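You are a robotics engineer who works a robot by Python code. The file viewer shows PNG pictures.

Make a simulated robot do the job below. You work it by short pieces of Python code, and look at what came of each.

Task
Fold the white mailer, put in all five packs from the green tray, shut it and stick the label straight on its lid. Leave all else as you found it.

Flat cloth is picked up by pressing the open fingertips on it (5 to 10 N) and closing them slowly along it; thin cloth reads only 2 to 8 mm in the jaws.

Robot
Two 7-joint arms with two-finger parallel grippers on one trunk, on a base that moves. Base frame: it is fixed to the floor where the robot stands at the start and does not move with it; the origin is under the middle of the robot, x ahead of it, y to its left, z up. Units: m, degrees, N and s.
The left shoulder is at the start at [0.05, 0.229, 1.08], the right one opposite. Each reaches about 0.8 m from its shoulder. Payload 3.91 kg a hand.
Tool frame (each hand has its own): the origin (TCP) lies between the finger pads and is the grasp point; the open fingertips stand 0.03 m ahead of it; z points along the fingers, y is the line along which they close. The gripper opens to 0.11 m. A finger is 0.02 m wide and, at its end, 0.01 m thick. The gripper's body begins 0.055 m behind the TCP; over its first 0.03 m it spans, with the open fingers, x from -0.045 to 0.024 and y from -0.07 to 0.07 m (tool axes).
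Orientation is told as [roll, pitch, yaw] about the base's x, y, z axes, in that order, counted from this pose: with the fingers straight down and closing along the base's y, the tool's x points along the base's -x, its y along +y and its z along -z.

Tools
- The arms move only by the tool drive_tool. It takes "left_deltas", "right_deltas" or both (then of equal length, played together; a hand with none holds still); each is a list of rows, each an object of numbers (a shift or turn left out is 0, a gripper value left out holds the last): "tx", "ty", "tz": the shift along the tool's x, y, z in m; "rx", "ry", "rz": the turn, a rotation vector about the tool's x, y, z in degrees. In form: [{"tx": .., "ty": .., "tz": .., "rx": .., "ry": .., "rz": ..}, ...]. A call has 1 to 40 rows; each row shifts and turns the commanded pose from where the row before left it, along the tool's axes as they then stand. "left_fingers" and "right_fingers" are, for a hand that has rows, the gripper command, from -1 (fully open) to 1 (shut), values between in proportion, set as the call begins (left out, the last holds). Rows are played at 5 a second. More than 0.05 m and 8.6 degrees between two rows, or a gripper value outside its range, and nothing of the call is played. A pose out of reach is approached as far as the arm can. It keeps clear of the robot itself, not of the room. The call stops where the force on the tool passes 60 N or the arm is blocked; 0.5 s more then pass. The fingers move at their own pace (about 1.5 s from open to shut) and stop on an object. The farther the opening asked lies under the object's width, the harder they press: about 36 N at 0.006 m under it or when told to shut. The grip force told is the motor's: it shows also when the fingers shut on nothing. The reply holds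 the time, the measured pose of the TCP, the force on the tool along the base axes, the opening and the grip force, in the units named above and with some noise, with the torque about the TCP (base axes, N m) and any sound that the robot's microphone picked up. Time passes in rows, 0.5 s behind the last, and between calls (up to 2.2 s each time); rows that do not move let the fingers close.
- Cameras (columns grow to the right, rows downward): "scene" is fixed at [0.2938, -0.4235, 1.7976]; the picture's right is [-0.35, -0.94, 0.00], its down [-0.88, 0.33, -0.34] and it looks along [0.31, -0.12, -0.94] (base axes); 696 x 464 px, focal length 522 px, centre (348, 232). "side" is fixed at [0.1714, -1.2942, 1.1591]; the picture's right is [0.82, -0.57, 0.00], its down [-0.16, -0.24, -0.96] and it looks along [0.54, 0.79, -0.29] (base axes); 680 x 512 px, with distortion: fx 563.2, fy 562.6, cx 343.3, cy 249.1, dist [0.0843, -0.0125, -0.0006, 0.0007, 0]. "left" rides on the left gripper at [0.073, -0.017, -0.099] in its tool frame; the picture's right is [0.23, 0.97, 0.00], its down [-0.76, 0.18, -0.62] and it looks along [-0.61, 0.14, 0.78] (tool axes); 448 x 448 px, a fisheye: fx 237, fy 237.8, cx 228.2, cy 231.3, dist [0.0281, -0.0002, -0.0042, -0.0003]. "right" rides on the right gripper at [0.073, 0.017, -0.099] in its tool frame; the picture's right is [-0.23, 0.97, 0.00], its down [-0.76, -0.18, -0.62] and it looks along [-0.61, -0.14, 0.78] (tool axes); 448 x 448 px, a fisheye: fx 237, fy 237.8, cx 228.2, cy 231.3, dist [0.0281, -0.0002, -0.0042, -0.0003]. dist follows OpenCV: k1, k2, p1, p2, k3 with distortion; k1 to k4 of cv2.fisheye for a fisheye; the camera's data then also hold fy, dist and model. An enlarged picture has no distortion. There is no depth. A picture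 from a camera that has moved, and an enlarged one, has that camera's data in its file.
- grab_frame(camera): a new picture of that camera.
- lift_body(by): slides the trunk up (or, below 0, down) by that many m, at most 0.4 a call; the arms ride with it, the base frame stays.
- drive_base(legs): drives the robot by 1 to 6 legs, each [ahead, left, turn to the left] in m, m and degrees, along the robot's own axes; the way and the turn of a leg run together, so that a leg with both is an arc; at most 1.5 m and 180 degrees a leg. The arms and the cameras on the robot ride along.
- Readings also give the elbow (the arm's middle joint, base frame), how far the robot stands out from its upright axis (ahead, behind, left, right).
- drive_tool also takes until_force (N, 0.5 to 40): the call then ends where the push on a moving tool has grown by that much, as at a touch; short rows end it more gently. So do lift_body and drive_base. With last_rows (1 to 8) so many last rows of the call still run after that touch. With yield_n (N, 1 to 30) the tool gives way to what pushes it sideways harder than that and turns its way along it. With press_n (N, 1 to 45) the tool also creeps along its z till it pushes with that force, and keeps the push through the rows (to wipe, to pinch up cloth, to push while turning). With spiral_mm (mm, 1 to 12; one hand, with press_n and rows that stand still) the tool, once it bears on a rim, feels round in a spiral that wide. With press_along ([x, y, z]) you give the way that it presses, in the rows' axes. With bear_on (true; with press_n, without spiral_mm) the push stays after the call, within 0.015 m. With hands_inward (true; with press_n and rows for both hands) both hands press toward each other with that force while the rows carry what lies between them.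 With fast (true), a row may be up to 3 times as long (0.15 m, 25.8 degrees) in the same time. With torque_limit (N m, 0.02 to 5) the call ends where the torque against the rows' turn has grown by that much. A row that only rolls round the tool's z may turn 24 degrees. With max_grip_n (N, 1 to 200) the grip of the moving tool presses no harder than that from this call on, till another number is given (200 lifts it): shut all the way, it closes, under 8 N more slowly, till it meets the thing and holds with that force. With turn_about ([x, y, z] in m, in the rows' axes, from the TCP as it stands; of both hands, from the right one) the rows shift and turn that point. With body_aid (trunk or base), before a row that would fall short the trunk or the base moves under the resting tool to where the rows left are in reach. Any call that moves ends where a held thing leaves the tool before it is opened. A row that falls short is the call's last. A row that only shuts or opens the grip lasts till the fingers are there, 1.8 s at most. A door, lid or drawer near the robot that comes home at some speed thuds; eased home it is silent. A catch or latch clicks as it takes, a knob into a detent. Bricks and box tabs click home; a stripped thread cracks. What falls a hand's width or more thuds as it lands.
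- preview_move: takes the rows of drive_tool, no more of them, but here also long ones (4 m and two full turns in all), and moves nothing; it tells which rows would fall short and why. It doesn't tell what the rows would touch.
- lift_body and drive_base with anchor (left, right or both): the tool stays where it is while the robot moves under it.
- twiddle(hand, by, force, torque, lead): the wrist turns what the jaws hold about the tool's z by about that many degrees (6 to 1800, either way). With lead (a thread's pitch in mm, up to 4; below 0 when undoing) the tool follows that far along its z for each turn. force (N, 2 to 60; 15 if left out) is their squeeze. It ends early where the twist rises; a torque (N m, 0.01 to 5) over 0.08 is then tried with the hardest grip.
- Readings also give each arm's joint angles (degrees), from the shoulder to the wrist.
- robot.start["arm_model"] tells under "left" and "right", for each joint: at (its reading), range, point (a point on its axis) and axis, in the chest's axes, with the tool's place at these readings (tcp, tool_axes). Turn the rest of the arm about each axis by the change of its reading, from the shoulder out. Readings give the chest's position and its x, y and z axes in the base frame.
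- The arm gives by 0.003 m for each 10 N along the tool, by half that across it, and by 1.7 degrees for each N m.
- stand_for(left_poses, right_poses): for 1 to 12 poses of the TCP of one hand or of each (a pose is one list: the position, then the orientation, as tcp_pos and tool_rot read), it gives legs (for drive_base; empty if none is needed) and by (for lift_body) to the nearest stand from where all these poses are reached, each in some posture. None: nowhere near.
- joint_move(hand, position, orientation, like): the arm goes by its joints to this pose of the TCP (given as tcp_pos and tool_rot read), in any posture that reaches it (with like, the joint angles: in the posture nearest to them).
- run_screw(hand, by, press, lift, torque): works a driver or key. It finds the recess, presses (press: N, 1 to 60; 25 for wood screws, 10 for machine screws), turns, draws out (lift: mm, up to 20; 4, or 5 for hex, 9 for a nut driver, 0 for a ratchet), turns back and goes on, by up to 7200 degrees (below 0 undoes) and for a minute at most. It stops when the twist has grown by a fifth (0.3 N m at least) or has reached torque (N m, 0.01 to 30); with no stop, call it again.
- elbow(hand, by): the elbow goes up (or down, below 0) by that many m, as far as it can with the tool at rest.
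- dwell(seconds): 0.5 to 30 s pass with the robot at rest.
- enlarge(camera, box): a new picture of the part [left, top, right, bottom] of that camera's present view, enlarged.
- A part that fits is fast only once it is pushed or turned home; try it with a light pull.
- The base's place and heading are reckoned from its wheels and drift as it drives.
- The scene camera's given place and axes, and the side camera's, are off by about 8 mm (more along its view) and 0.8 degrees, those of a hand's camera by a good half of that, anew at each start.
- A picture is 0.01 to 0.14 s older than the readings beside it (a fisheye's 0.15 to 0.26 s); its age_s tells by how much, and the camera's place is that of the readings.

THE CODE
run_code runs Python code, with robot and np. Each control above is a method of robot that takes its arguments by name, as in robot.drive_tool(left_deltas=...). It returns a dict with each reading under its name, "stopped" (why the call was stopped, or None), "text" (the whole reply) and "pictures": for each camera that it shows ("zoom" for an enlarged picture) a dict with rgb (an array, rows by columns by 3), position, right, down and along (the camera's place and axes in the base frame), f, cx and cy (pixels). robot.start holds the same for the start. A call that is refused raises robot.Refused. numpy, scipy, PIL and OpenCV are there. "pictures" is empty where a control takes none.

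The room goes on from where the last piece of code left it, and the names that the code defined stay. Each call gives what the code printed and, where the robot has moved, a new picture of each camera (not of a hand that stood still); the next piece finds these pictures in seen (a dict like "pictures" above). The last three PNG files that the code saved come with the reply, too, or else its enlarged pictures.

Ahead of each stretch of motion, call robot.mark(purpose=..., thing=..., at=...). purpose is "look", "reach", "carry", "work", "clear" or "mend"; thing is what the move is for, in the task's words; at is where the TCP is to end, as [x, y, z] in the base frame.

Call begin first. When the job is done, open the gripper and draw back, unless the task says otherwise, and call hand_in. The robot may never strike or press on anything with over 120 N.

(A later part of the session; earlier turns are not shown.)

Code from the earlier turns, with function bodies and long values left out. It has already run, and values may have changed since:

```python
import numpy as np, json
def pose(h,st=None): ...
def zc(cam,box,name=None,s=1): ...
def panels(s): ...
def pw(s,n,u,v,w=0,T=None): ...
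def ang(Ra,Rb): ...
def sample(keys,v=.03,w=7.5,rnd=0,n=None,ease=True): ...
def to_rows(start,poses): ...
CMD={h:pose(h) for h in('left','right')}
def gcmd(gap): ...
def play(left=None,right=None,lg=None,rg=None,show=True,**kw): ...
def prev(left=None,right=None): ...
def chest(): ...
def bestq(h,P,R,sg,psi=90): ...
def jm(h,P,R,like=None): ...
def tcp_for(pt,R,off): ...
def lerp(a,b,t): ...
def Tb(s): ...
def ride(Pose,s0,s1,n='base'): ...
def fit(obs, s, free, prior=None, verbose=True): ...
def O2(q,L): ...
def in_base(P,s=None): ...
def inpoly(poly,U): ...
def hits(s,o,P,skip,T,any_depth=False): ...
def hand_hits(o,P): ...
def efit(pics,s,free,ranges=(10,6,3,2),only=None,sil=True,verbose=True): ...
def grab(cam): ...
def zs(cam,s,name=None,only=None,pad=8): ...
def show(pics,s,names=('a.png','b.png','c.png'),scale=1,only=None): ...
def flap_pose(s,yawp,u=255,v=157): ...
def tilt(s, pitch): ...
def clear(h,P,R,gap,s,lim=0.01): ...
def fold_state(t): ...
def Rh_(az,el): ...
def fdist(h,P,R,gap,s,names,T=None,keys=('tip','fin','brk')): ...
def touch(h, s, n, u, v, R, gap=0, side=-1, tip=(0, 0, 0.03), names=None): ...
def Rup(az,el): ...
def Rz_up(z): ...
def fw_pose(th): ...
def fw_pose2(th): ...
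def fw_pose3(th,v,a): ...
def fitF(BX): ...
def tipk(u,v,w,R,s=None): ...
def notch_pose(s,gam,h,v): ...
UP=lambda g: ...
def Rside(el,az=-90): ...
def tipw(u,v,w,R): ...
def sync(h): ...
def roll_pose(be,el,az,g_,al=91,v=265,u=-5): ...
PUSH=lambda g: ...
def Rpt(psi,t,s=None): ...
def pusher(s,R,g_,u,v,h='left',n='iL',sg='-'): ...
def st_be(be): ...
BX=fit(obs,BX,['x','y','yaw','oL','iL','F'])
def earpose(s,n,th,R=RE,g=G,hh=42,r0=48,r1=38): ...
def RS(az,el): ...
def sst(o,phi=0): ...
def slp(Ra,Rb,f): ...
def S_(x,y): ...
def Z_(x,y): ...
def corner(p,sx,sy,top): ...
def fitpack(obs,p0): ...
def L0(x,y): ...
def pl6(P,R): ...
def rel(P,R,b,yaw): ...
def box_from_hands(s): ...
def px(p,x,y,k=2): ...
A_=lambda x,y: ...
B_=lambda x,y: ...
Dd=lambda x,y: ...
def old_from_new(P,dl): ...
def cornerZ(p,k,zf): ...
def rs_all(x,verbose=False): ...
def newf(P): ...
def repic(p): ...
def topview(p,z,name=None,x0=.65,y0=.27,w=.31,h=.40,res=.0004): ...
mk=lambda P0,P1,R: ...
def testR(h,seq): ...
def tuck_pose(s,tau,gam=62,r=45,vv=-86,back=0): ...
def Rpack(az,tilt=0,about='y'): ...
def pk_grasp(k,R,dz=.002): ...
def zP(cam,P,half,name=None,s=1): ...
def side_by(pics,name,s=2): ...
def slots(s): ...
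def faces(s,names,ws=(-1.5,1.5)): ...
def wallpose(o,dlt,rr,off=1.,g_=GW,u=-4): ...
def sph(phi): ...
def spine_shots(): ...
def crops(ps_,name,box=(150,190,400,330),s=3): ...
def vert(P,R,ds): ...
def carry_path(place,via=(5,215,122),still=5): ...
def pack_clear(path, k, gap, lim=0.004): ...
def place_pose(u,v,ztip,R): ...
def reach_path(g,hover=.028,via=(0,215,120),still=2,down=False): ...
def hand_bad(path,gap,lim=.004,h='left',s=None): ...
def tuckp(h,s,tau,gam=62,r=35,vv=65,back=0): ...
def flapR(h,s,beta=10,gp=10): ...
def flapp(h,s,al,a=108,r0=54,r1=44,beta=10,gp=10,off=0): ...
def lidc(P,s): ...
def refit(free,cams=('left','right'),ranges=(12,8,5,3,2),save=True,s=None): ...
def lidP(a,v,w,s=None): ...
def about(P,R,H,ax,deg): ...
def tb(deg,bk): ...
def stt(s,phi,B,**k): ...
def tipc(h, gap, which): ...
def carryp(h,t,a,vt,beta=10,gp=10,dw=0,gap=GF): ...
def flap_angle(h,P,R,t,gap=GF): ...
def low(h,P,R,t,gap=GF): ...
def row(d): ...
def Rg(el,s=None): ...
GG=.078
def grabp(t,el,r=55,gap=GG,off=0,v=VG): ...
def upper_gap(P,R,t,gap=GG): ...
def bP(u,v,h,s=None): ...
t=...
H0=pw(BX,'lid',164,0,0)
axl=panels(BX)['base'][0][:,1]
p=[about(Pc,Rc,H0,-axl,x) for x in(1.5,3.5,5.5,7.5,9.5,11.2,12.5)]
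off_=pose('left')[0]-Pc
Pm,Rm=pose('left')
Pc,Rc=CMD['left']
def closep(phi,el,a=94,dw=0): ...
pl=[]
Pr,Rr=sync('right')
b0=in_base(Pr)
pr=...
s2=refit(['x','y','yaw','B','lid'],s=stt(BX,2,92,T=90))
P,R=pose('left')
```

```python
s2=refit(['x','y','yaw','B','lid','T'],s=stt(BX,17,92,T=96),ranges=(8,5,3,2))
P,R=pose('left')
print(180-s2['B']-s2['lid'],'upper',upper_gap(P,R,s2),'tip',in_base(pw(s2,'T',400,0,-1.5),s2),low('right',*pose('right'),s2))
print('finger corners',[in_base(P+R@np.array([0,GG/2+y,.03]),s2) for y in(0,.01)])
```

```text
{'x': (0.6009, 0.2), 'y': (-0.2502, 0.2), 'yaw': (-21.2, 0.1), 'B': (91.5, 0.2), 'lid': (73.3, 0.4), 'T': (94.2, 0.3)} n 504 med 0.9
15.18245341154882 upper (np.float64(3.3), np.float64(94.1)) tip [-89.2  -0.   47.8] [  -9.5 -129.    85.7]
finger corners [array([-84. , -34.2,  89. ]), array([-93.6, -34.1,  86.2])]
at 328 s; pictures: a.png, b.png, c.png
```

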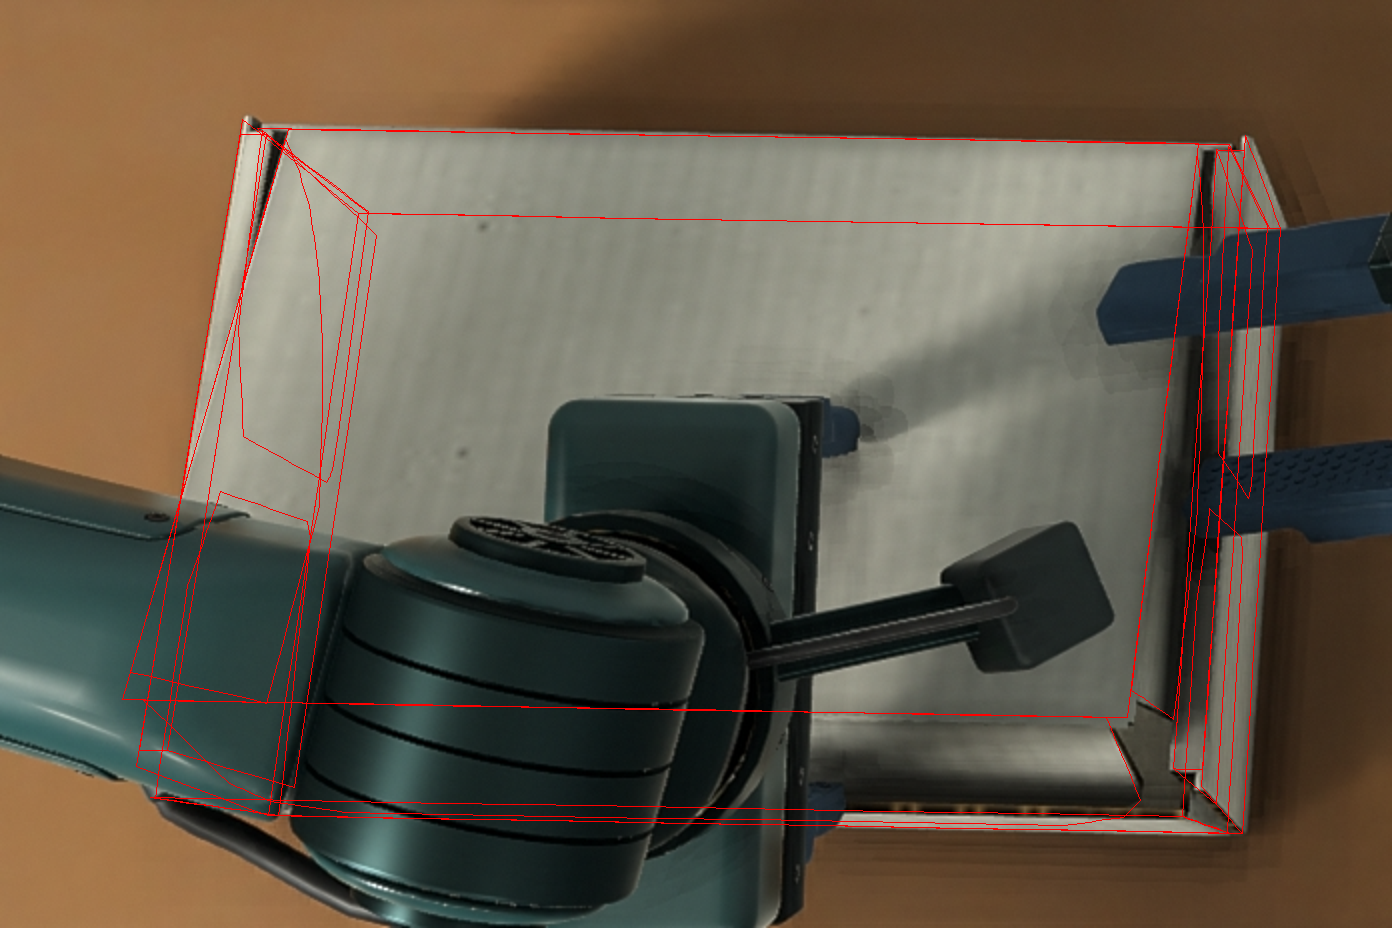

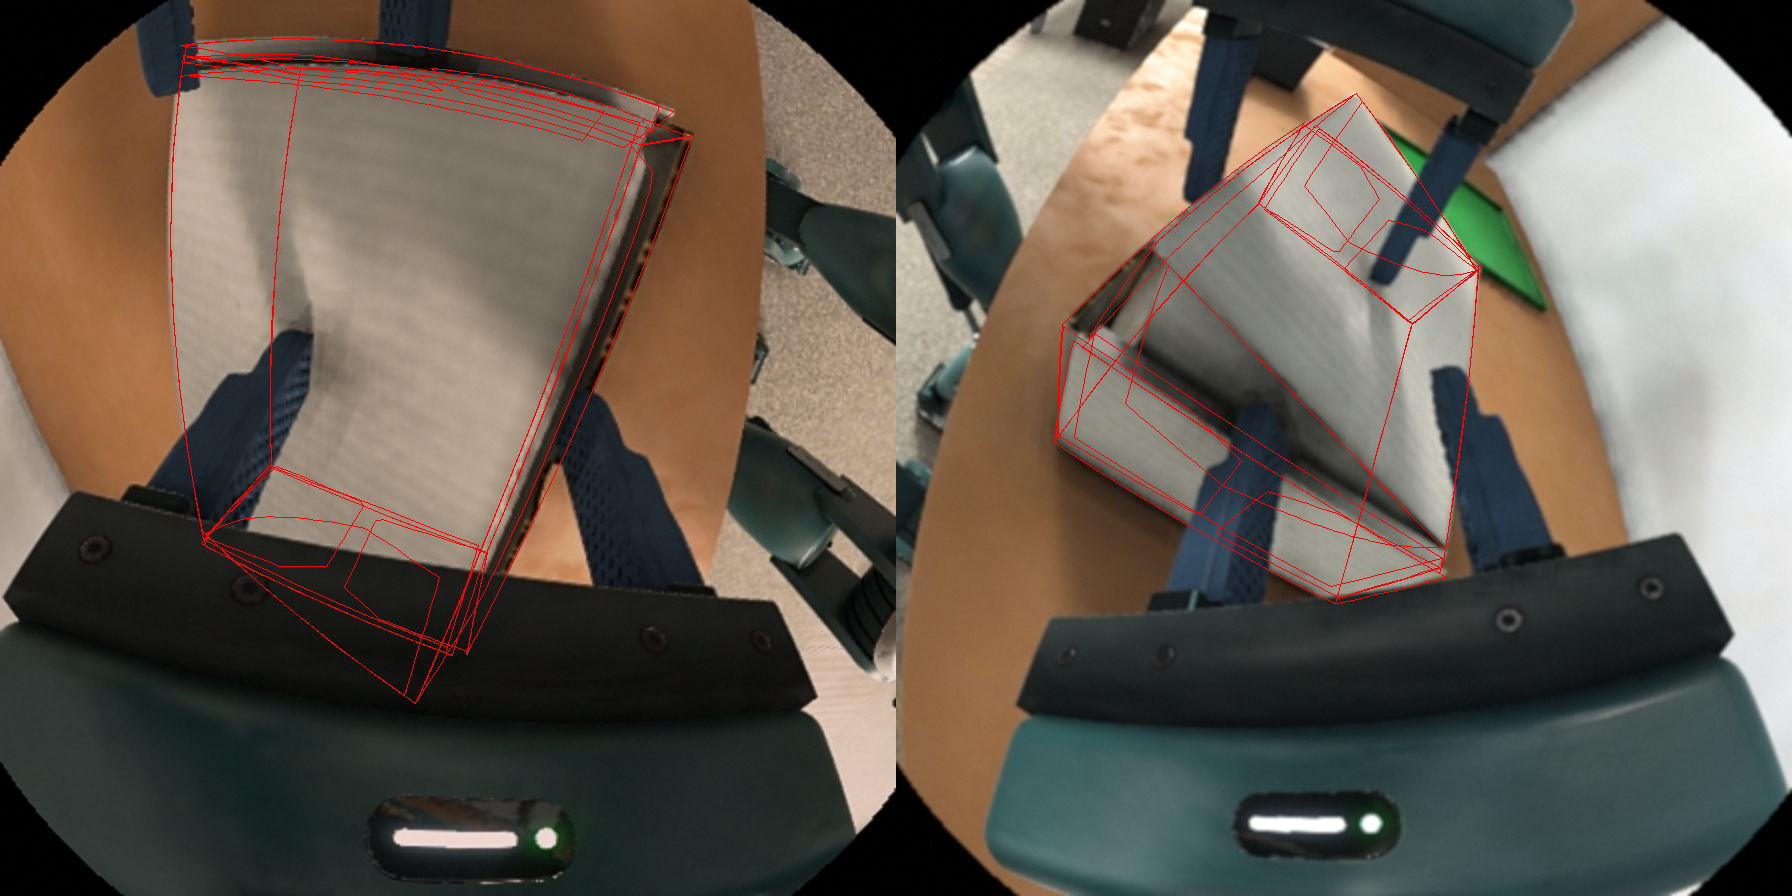

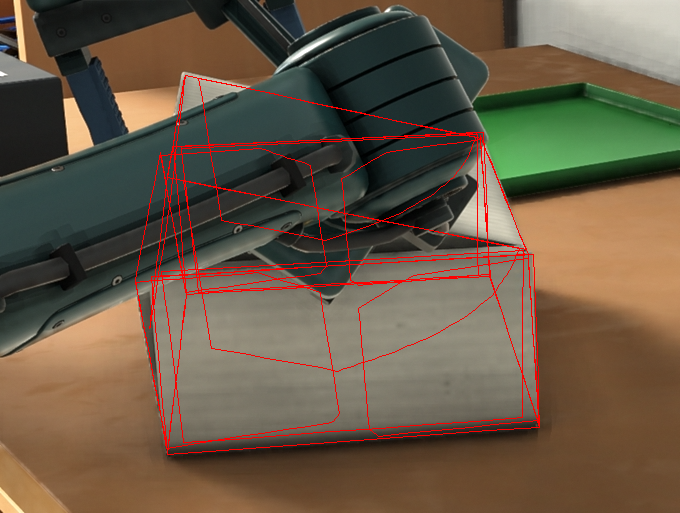

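```python
BX.update(s2)
def closep(phi,el,a=94,dw=0,B=91.5):
    t=stt(BX,phi,B);R=Rg(el,t)
    return pw(t,'lid',164+a,-35,-1.5+dw)-R@np.array([0,-GG/2,.03]),R
sync('left');Pr,Rr=sync('right');b0=in_base(Pr)
pl=[closep(phi,el,a) for phi,el,a in((15.5,76,94),(12.5,80,94),(9.5,83.5,94.5),(6.5,87,95),(4,90,95.5),(2,92,96),(.7,93,96),(-.3,93.5,96))]
print([in_base(P+R@np.array([0,GG/2,.03]))[[0,2]] for P,R in pl])
pr=[(bP(b0[0],b0[1]-dv,b0[2]+dh),Rr) for dv,dh in((3,2),(7,5),(11,8),(15,11),(19,14),(22,18),(25,22),(26,24))]
robot.mark(purpose='work',thing='mailer lid (press it shut)',at=[round(float(x),3) for x in pl[-1][0]])
r=play(left=pl,right=pr,until_force=14)
s2=refit(['x','y','yaw','B','lid'],s=stt(BX,.5,91,T=90),ranges=(8,5,3,2))
P,R=pose('left')
print(180-s2['B']-s2['lid'],'upper',upper_gap(P,R,s2),[in_base(P+R@np.array([0,y,.03]),s2) for y in(-GG/2-.01,GG/2)])
```

```text
[array([-85.5,  89.2]), array([-87.9,  89.7]), array([-90.1,  89.7]), array([-91.7,  89.6]), array([-92.8,  89.6]), array([-93.5,  89. ]), array([-93.5,  88.2]), array([-93.5,  87.2])]
t 329.6 stopped: None
  left [0.5392, -0.2641, 0.9183] [3.2, 0.2, 68.9] F [0.7, 0.5, 3.1] M [0.0, -0.21, 0.01] gap 0.078 0.4 q [95.3, 12.2, -90.1, 103.4, -81.5, 89.6, 0.3]
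  right [0.5428, -0.4101, 0.9516] [65.8, 35.8, -33.9] F [0.1, 0.7, -0.1] M [0.0, 0.01, 0.03] gap 0.0488 0.0 q [41.2, 62.5, -41.3, 108.6, 133.5, -62.1, 60.9]
  > left joints allow a turn about the tool's z of: [170.0, -220.0]
  > right joints allow a turn about the tool's z of: [120.0, -250.0]
  > stops so far: 1, the hardest at 62 N
  err left [ 0.1 -0.3  1.6] 0.4
  err right [-0.4  1.9 -1.3] 0.1
{'x': (0.601, 0.2), 'y': (-0.2508, 0.2), 'yaw': (-21.4, 0.1), 'B': (90.5, 0.2), 'lid': (152.2, 1.2)} n 517 med 0.8
-62.68809053430056 upper (np.float64(77.0), np.float64(42.2)) [array([ -5.5, -34.8,  83.7]), array([-93.3, -35.3,  88.6])]
at 330 s; pictures: scene, right, left, side, a.png, b.png, c.png
```

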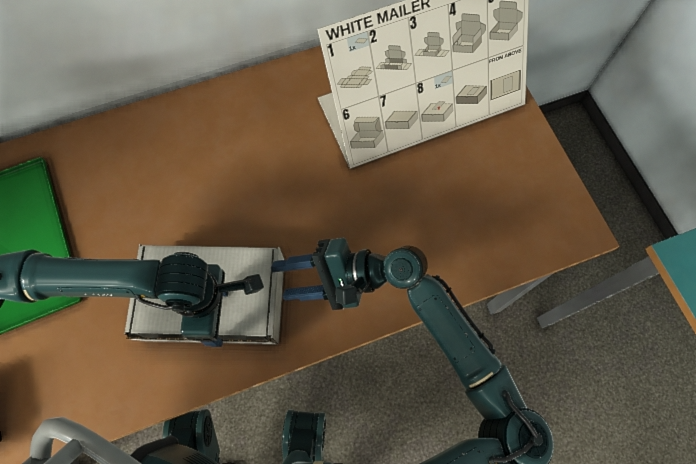

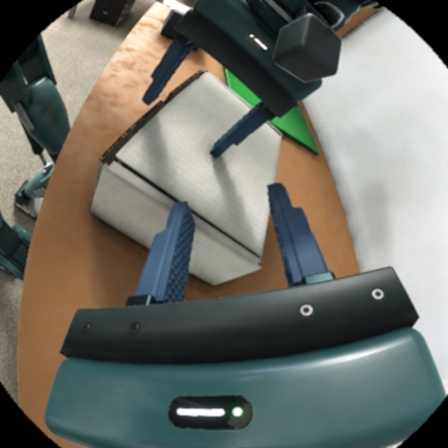

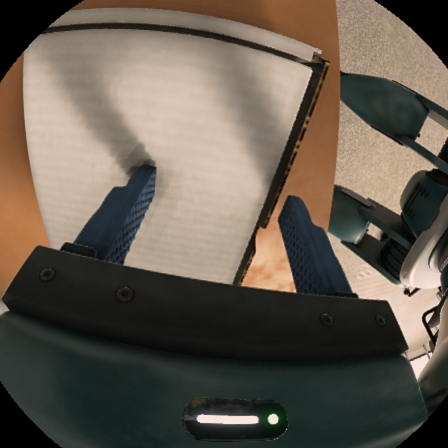

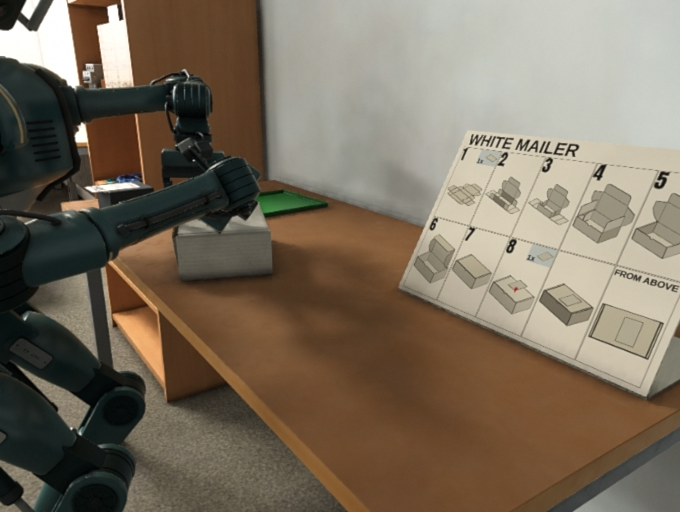

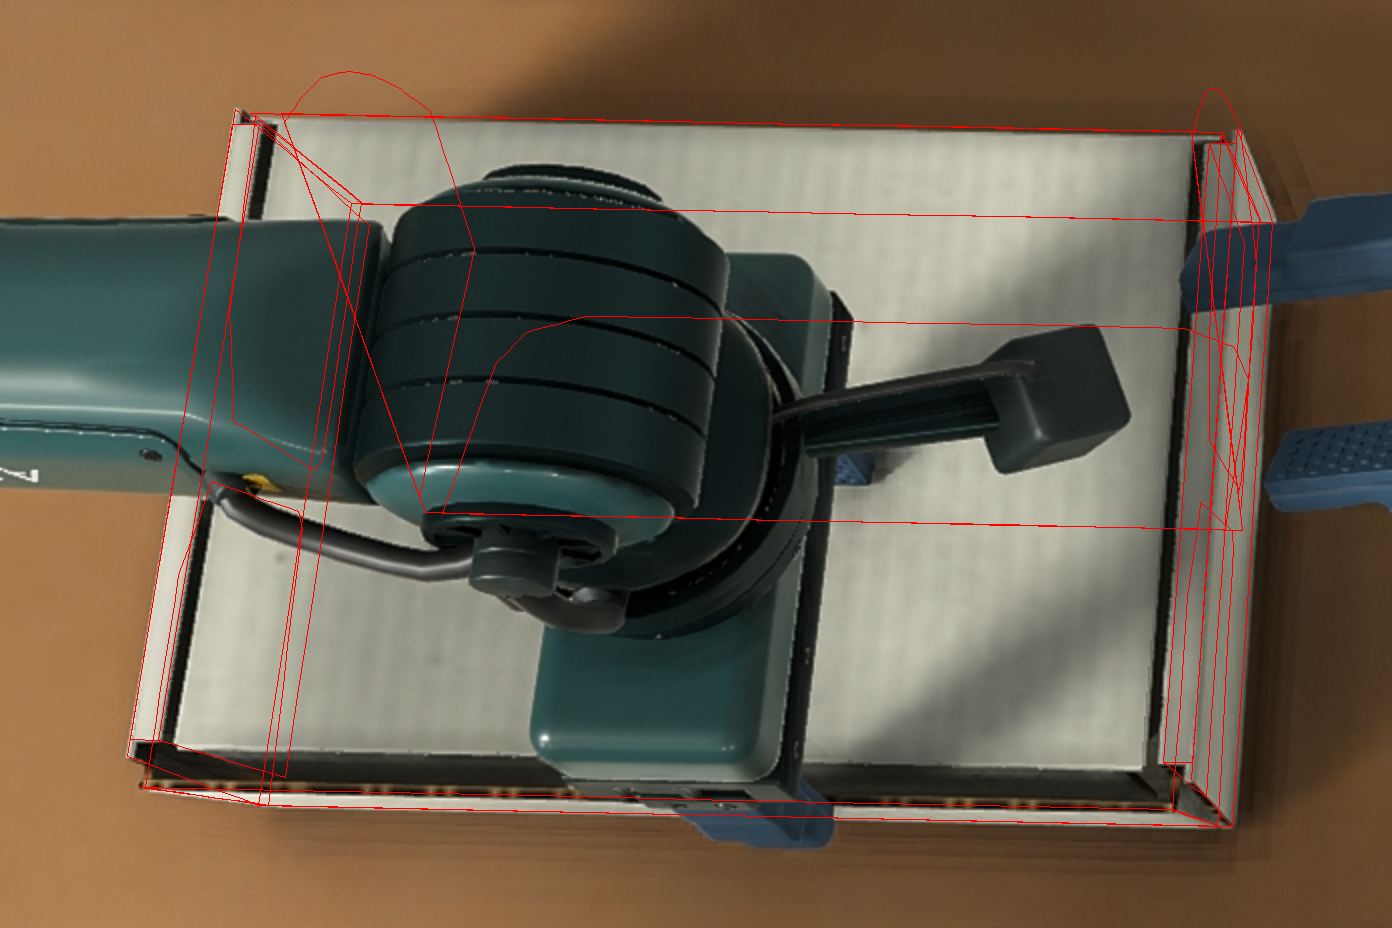

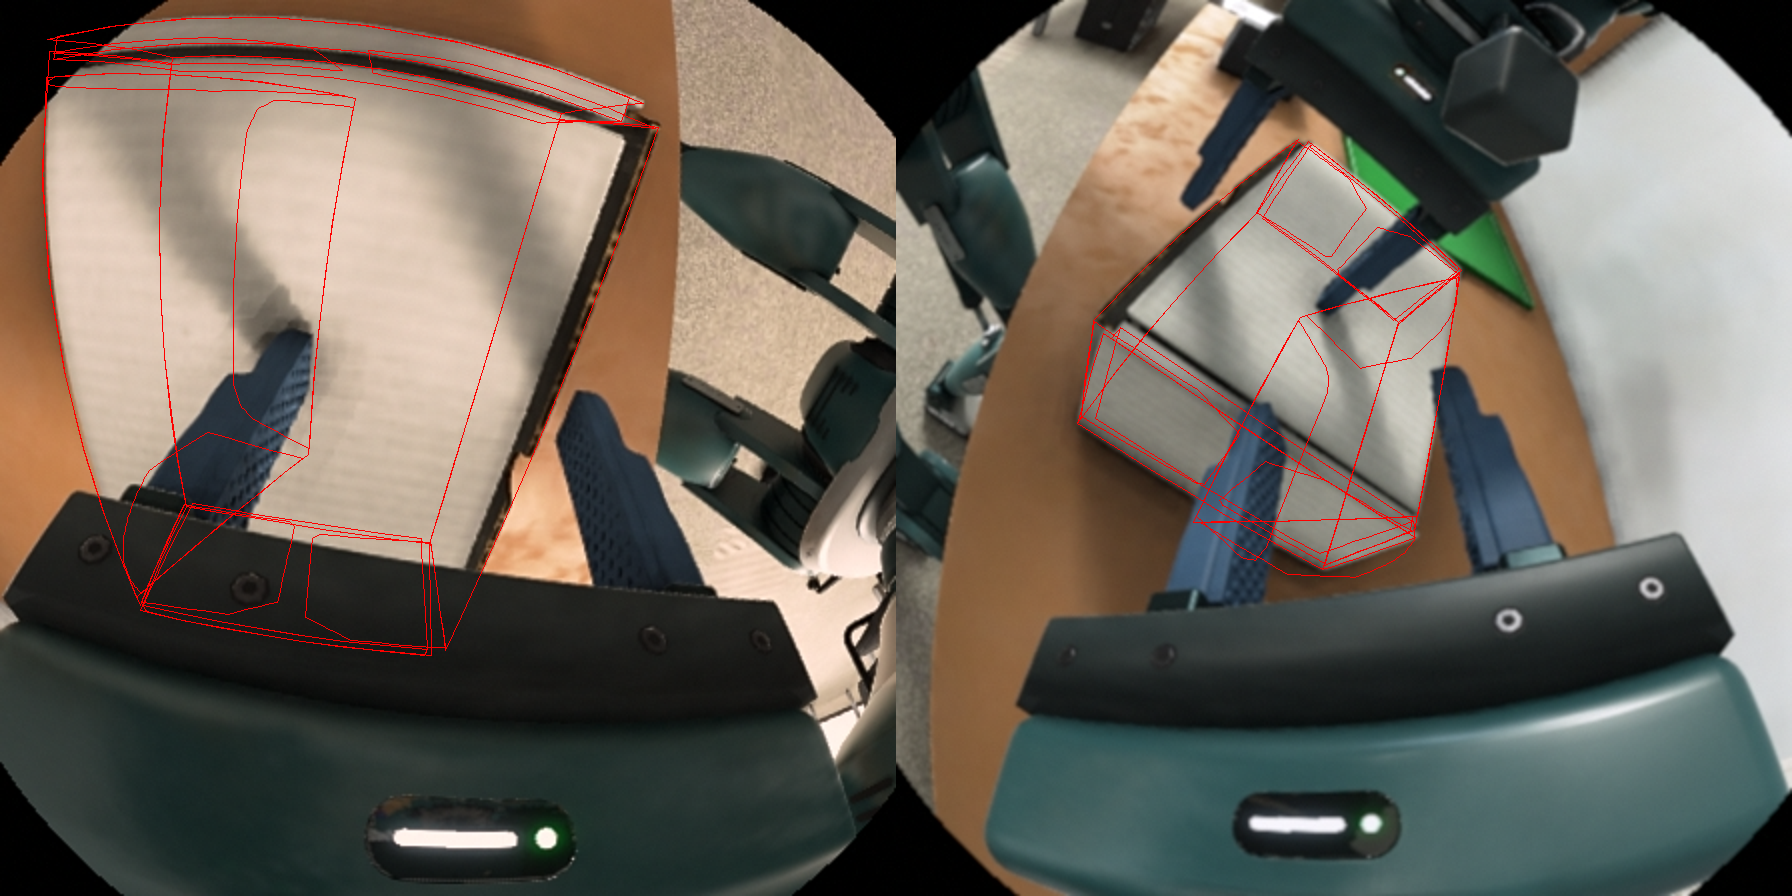

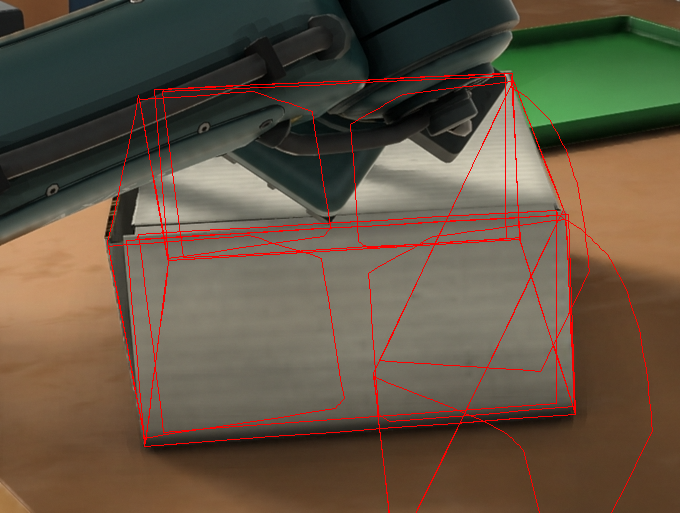

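```python
BX.update(x=s2['x'],y=s2['y'],yaw=s2['yaw'],B=90.5,lid=89,T=90,fL=90.5,fR=90.5)
Pc,Rc=sync('left')
pl=[(Pc-[0,0,d],Rc) for d in(.001,.002,.003,.0035,.0035,.0035,.0035,.0035)]
robot.mark(purpose='work',thing='mailer lid (press it home)',at=[round(float(x),3) for x in pl[-1][0]])
r=play(left=pl,until_force=10)
print(r['text'][:400])
P,R=pose('left');print([in_base(P+R@np.array([0,y,.03])) for y in(-GG/2-.01,GG/2)])
a=zs('side',BX,'a.png',only=['base','oR','F','B','lid'],pad=8)
b=zP('scene',np.array([.86,-.72,.93]),110,'b.png',s=2)
c=zP('side',np.array([.80,-.80,.88]),110,'c.png',s=2)
```

```text
t 331.3 stopped: None
  left [0.5384, -0.2651, 0.9156] [3.0, 0.2, 69.1] F [0.8, -0.9, 4.1] M [-0.08, -0.28, 0.03] gap 0.078 0.3 q [95.0, 12.2, -90.4, 103.8, -82.1, 89.3, 0.7]
  right [0.5427, -0.4099, 0.9514] [65.8, 35.8, -33.8] F [0.1, 0.1, 0.0] M [0.03, 0.01, 0.0] gap 0.0488 0.1 q [41.2, 62.4, -41.3, 108.6, 133.5, -62.1, 60.9]
  > left joints allow a turn about the tool's z of: [170.0, -220.0]
  > stops so far: 1, the hardest at 62 N
  err left [-0.7 -0.9  1.7] 0.3
t: 331.3
left_tcp_pos: [0.5384, -0.2651, 0.9156]
left_tool_rot: [3.0, 0.2, 69.1]
left_contact_force: [0.8, -0.9, 4.1]
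left_mean force: [1.33, -0.1, 5.64]
left_moment: [-0.08, -0.28, 0.03]
left_finger_gap: 0.078
left_grip_force: 0.3
left_joint angles: [95.0, 12.2, -90.4, 103.8, -82.1, 89.3, 0.7]
left_elbow: [0.6425, 0.0209, 1.1077]
right_tcp_pos: [0.5427, -0.4099, 0.9514]
right_tool_rot: [65.8, 35.
[array([ -5.7, -35.9,  81.2]), array([-93.6, -36.6,  85.8])]
at 331 s; pictures: scene, left, side, a.png, b.png, c.png
```

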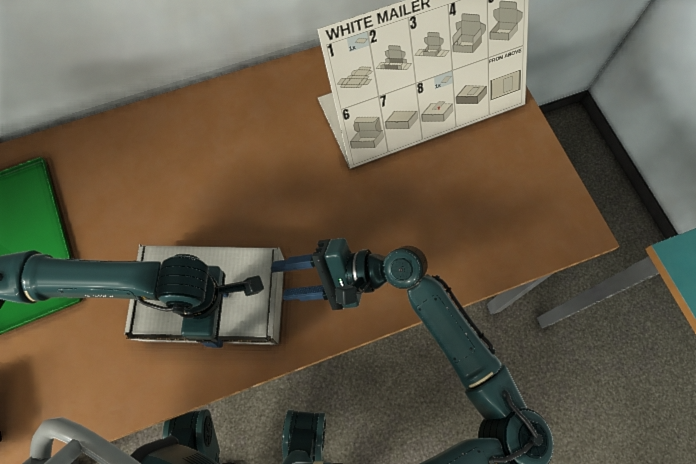

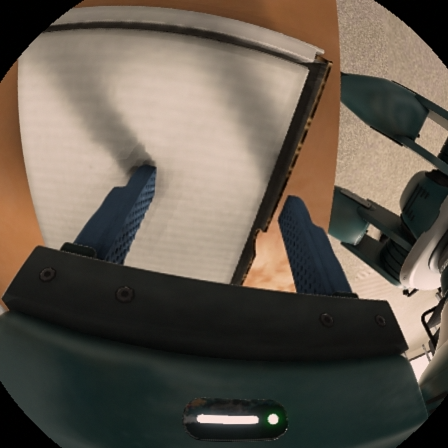

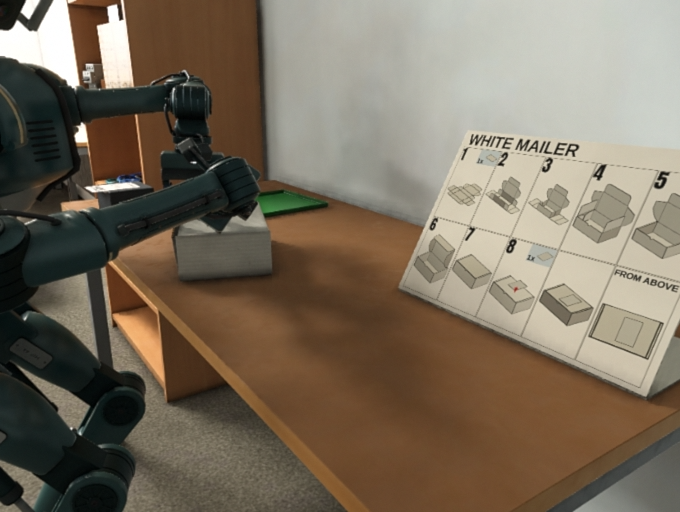

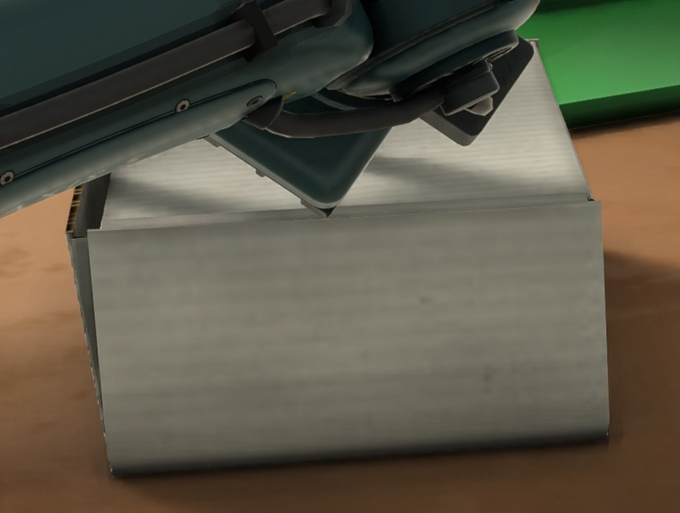

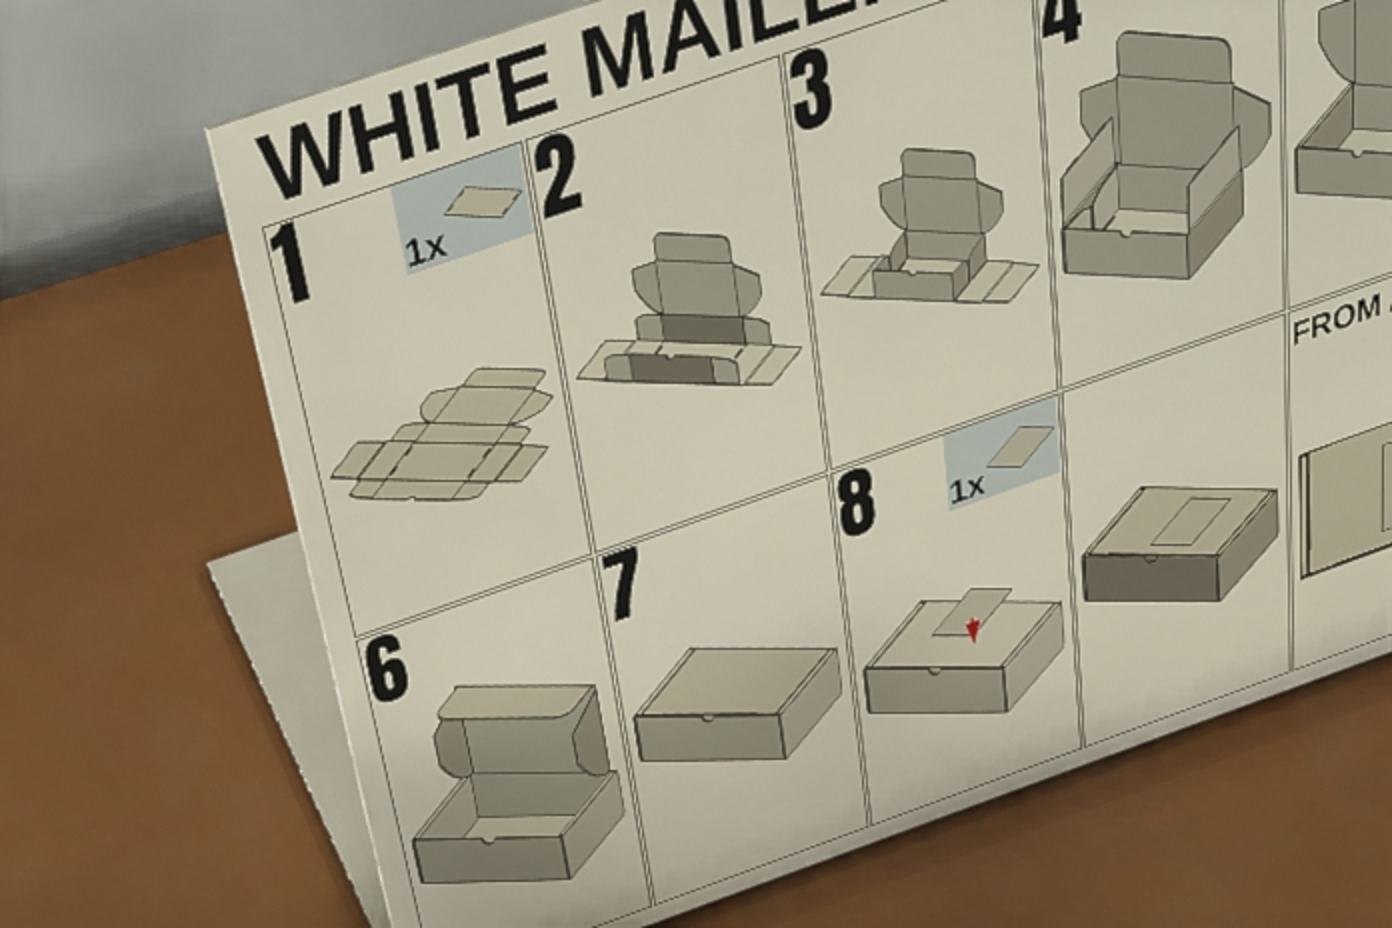

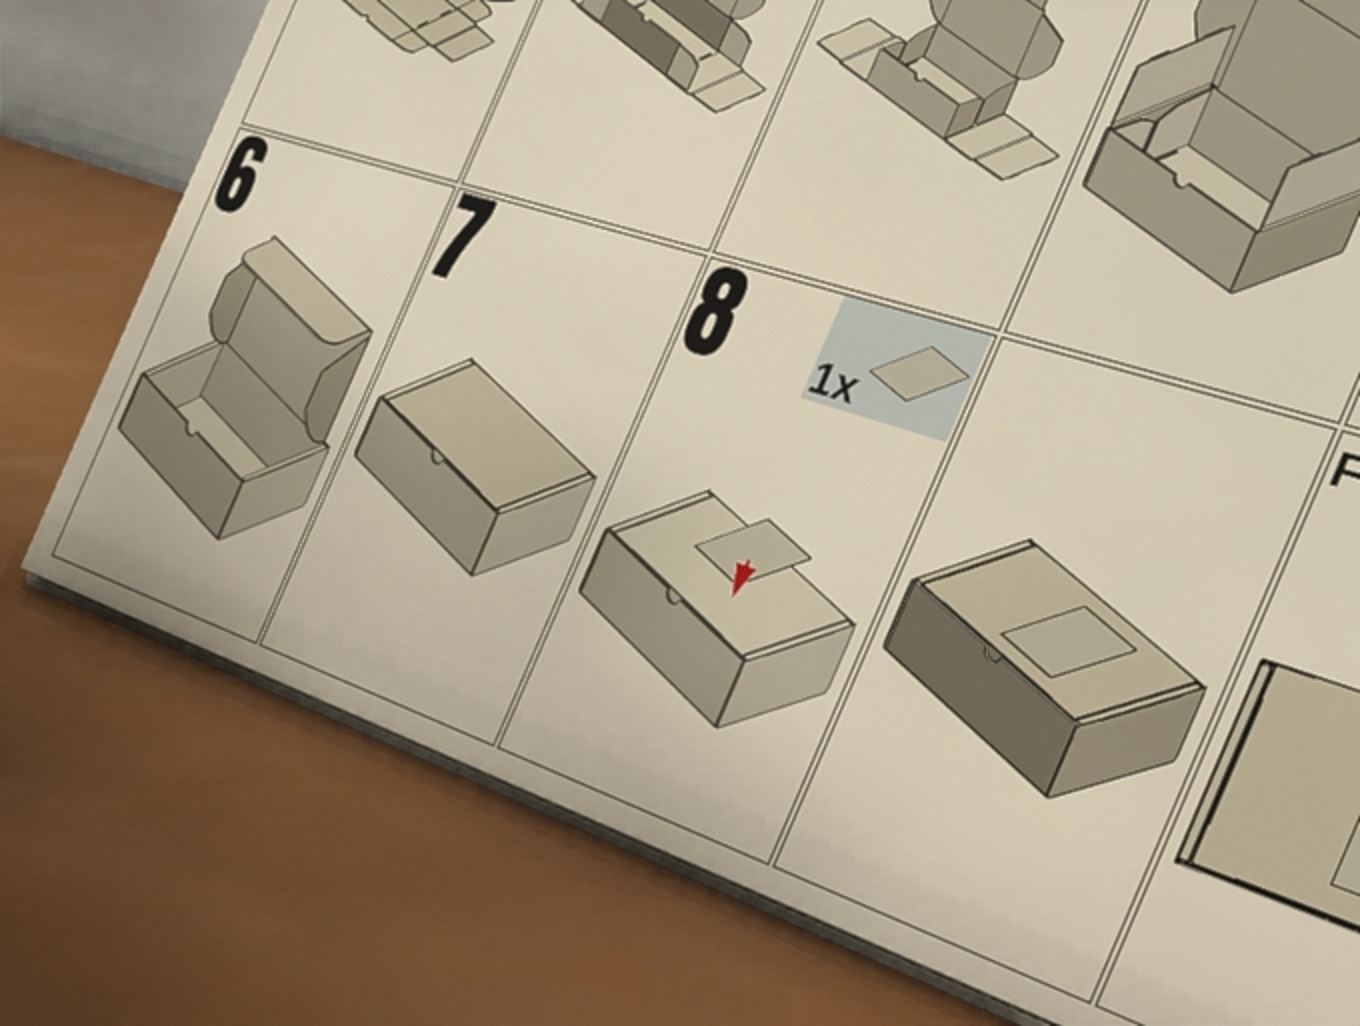

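```python
pa=zP('side',np.array([.52,.22,.86]),50,'a.png',s=2)
pb=zc('scene',[0,380,126,464],'b.png',1)
pc=zP('right',np.array([.52,.22,.87]),45,'c.png',s=2)
```

```text
at 331 s; pictures: a.png, b.png, c.png
```

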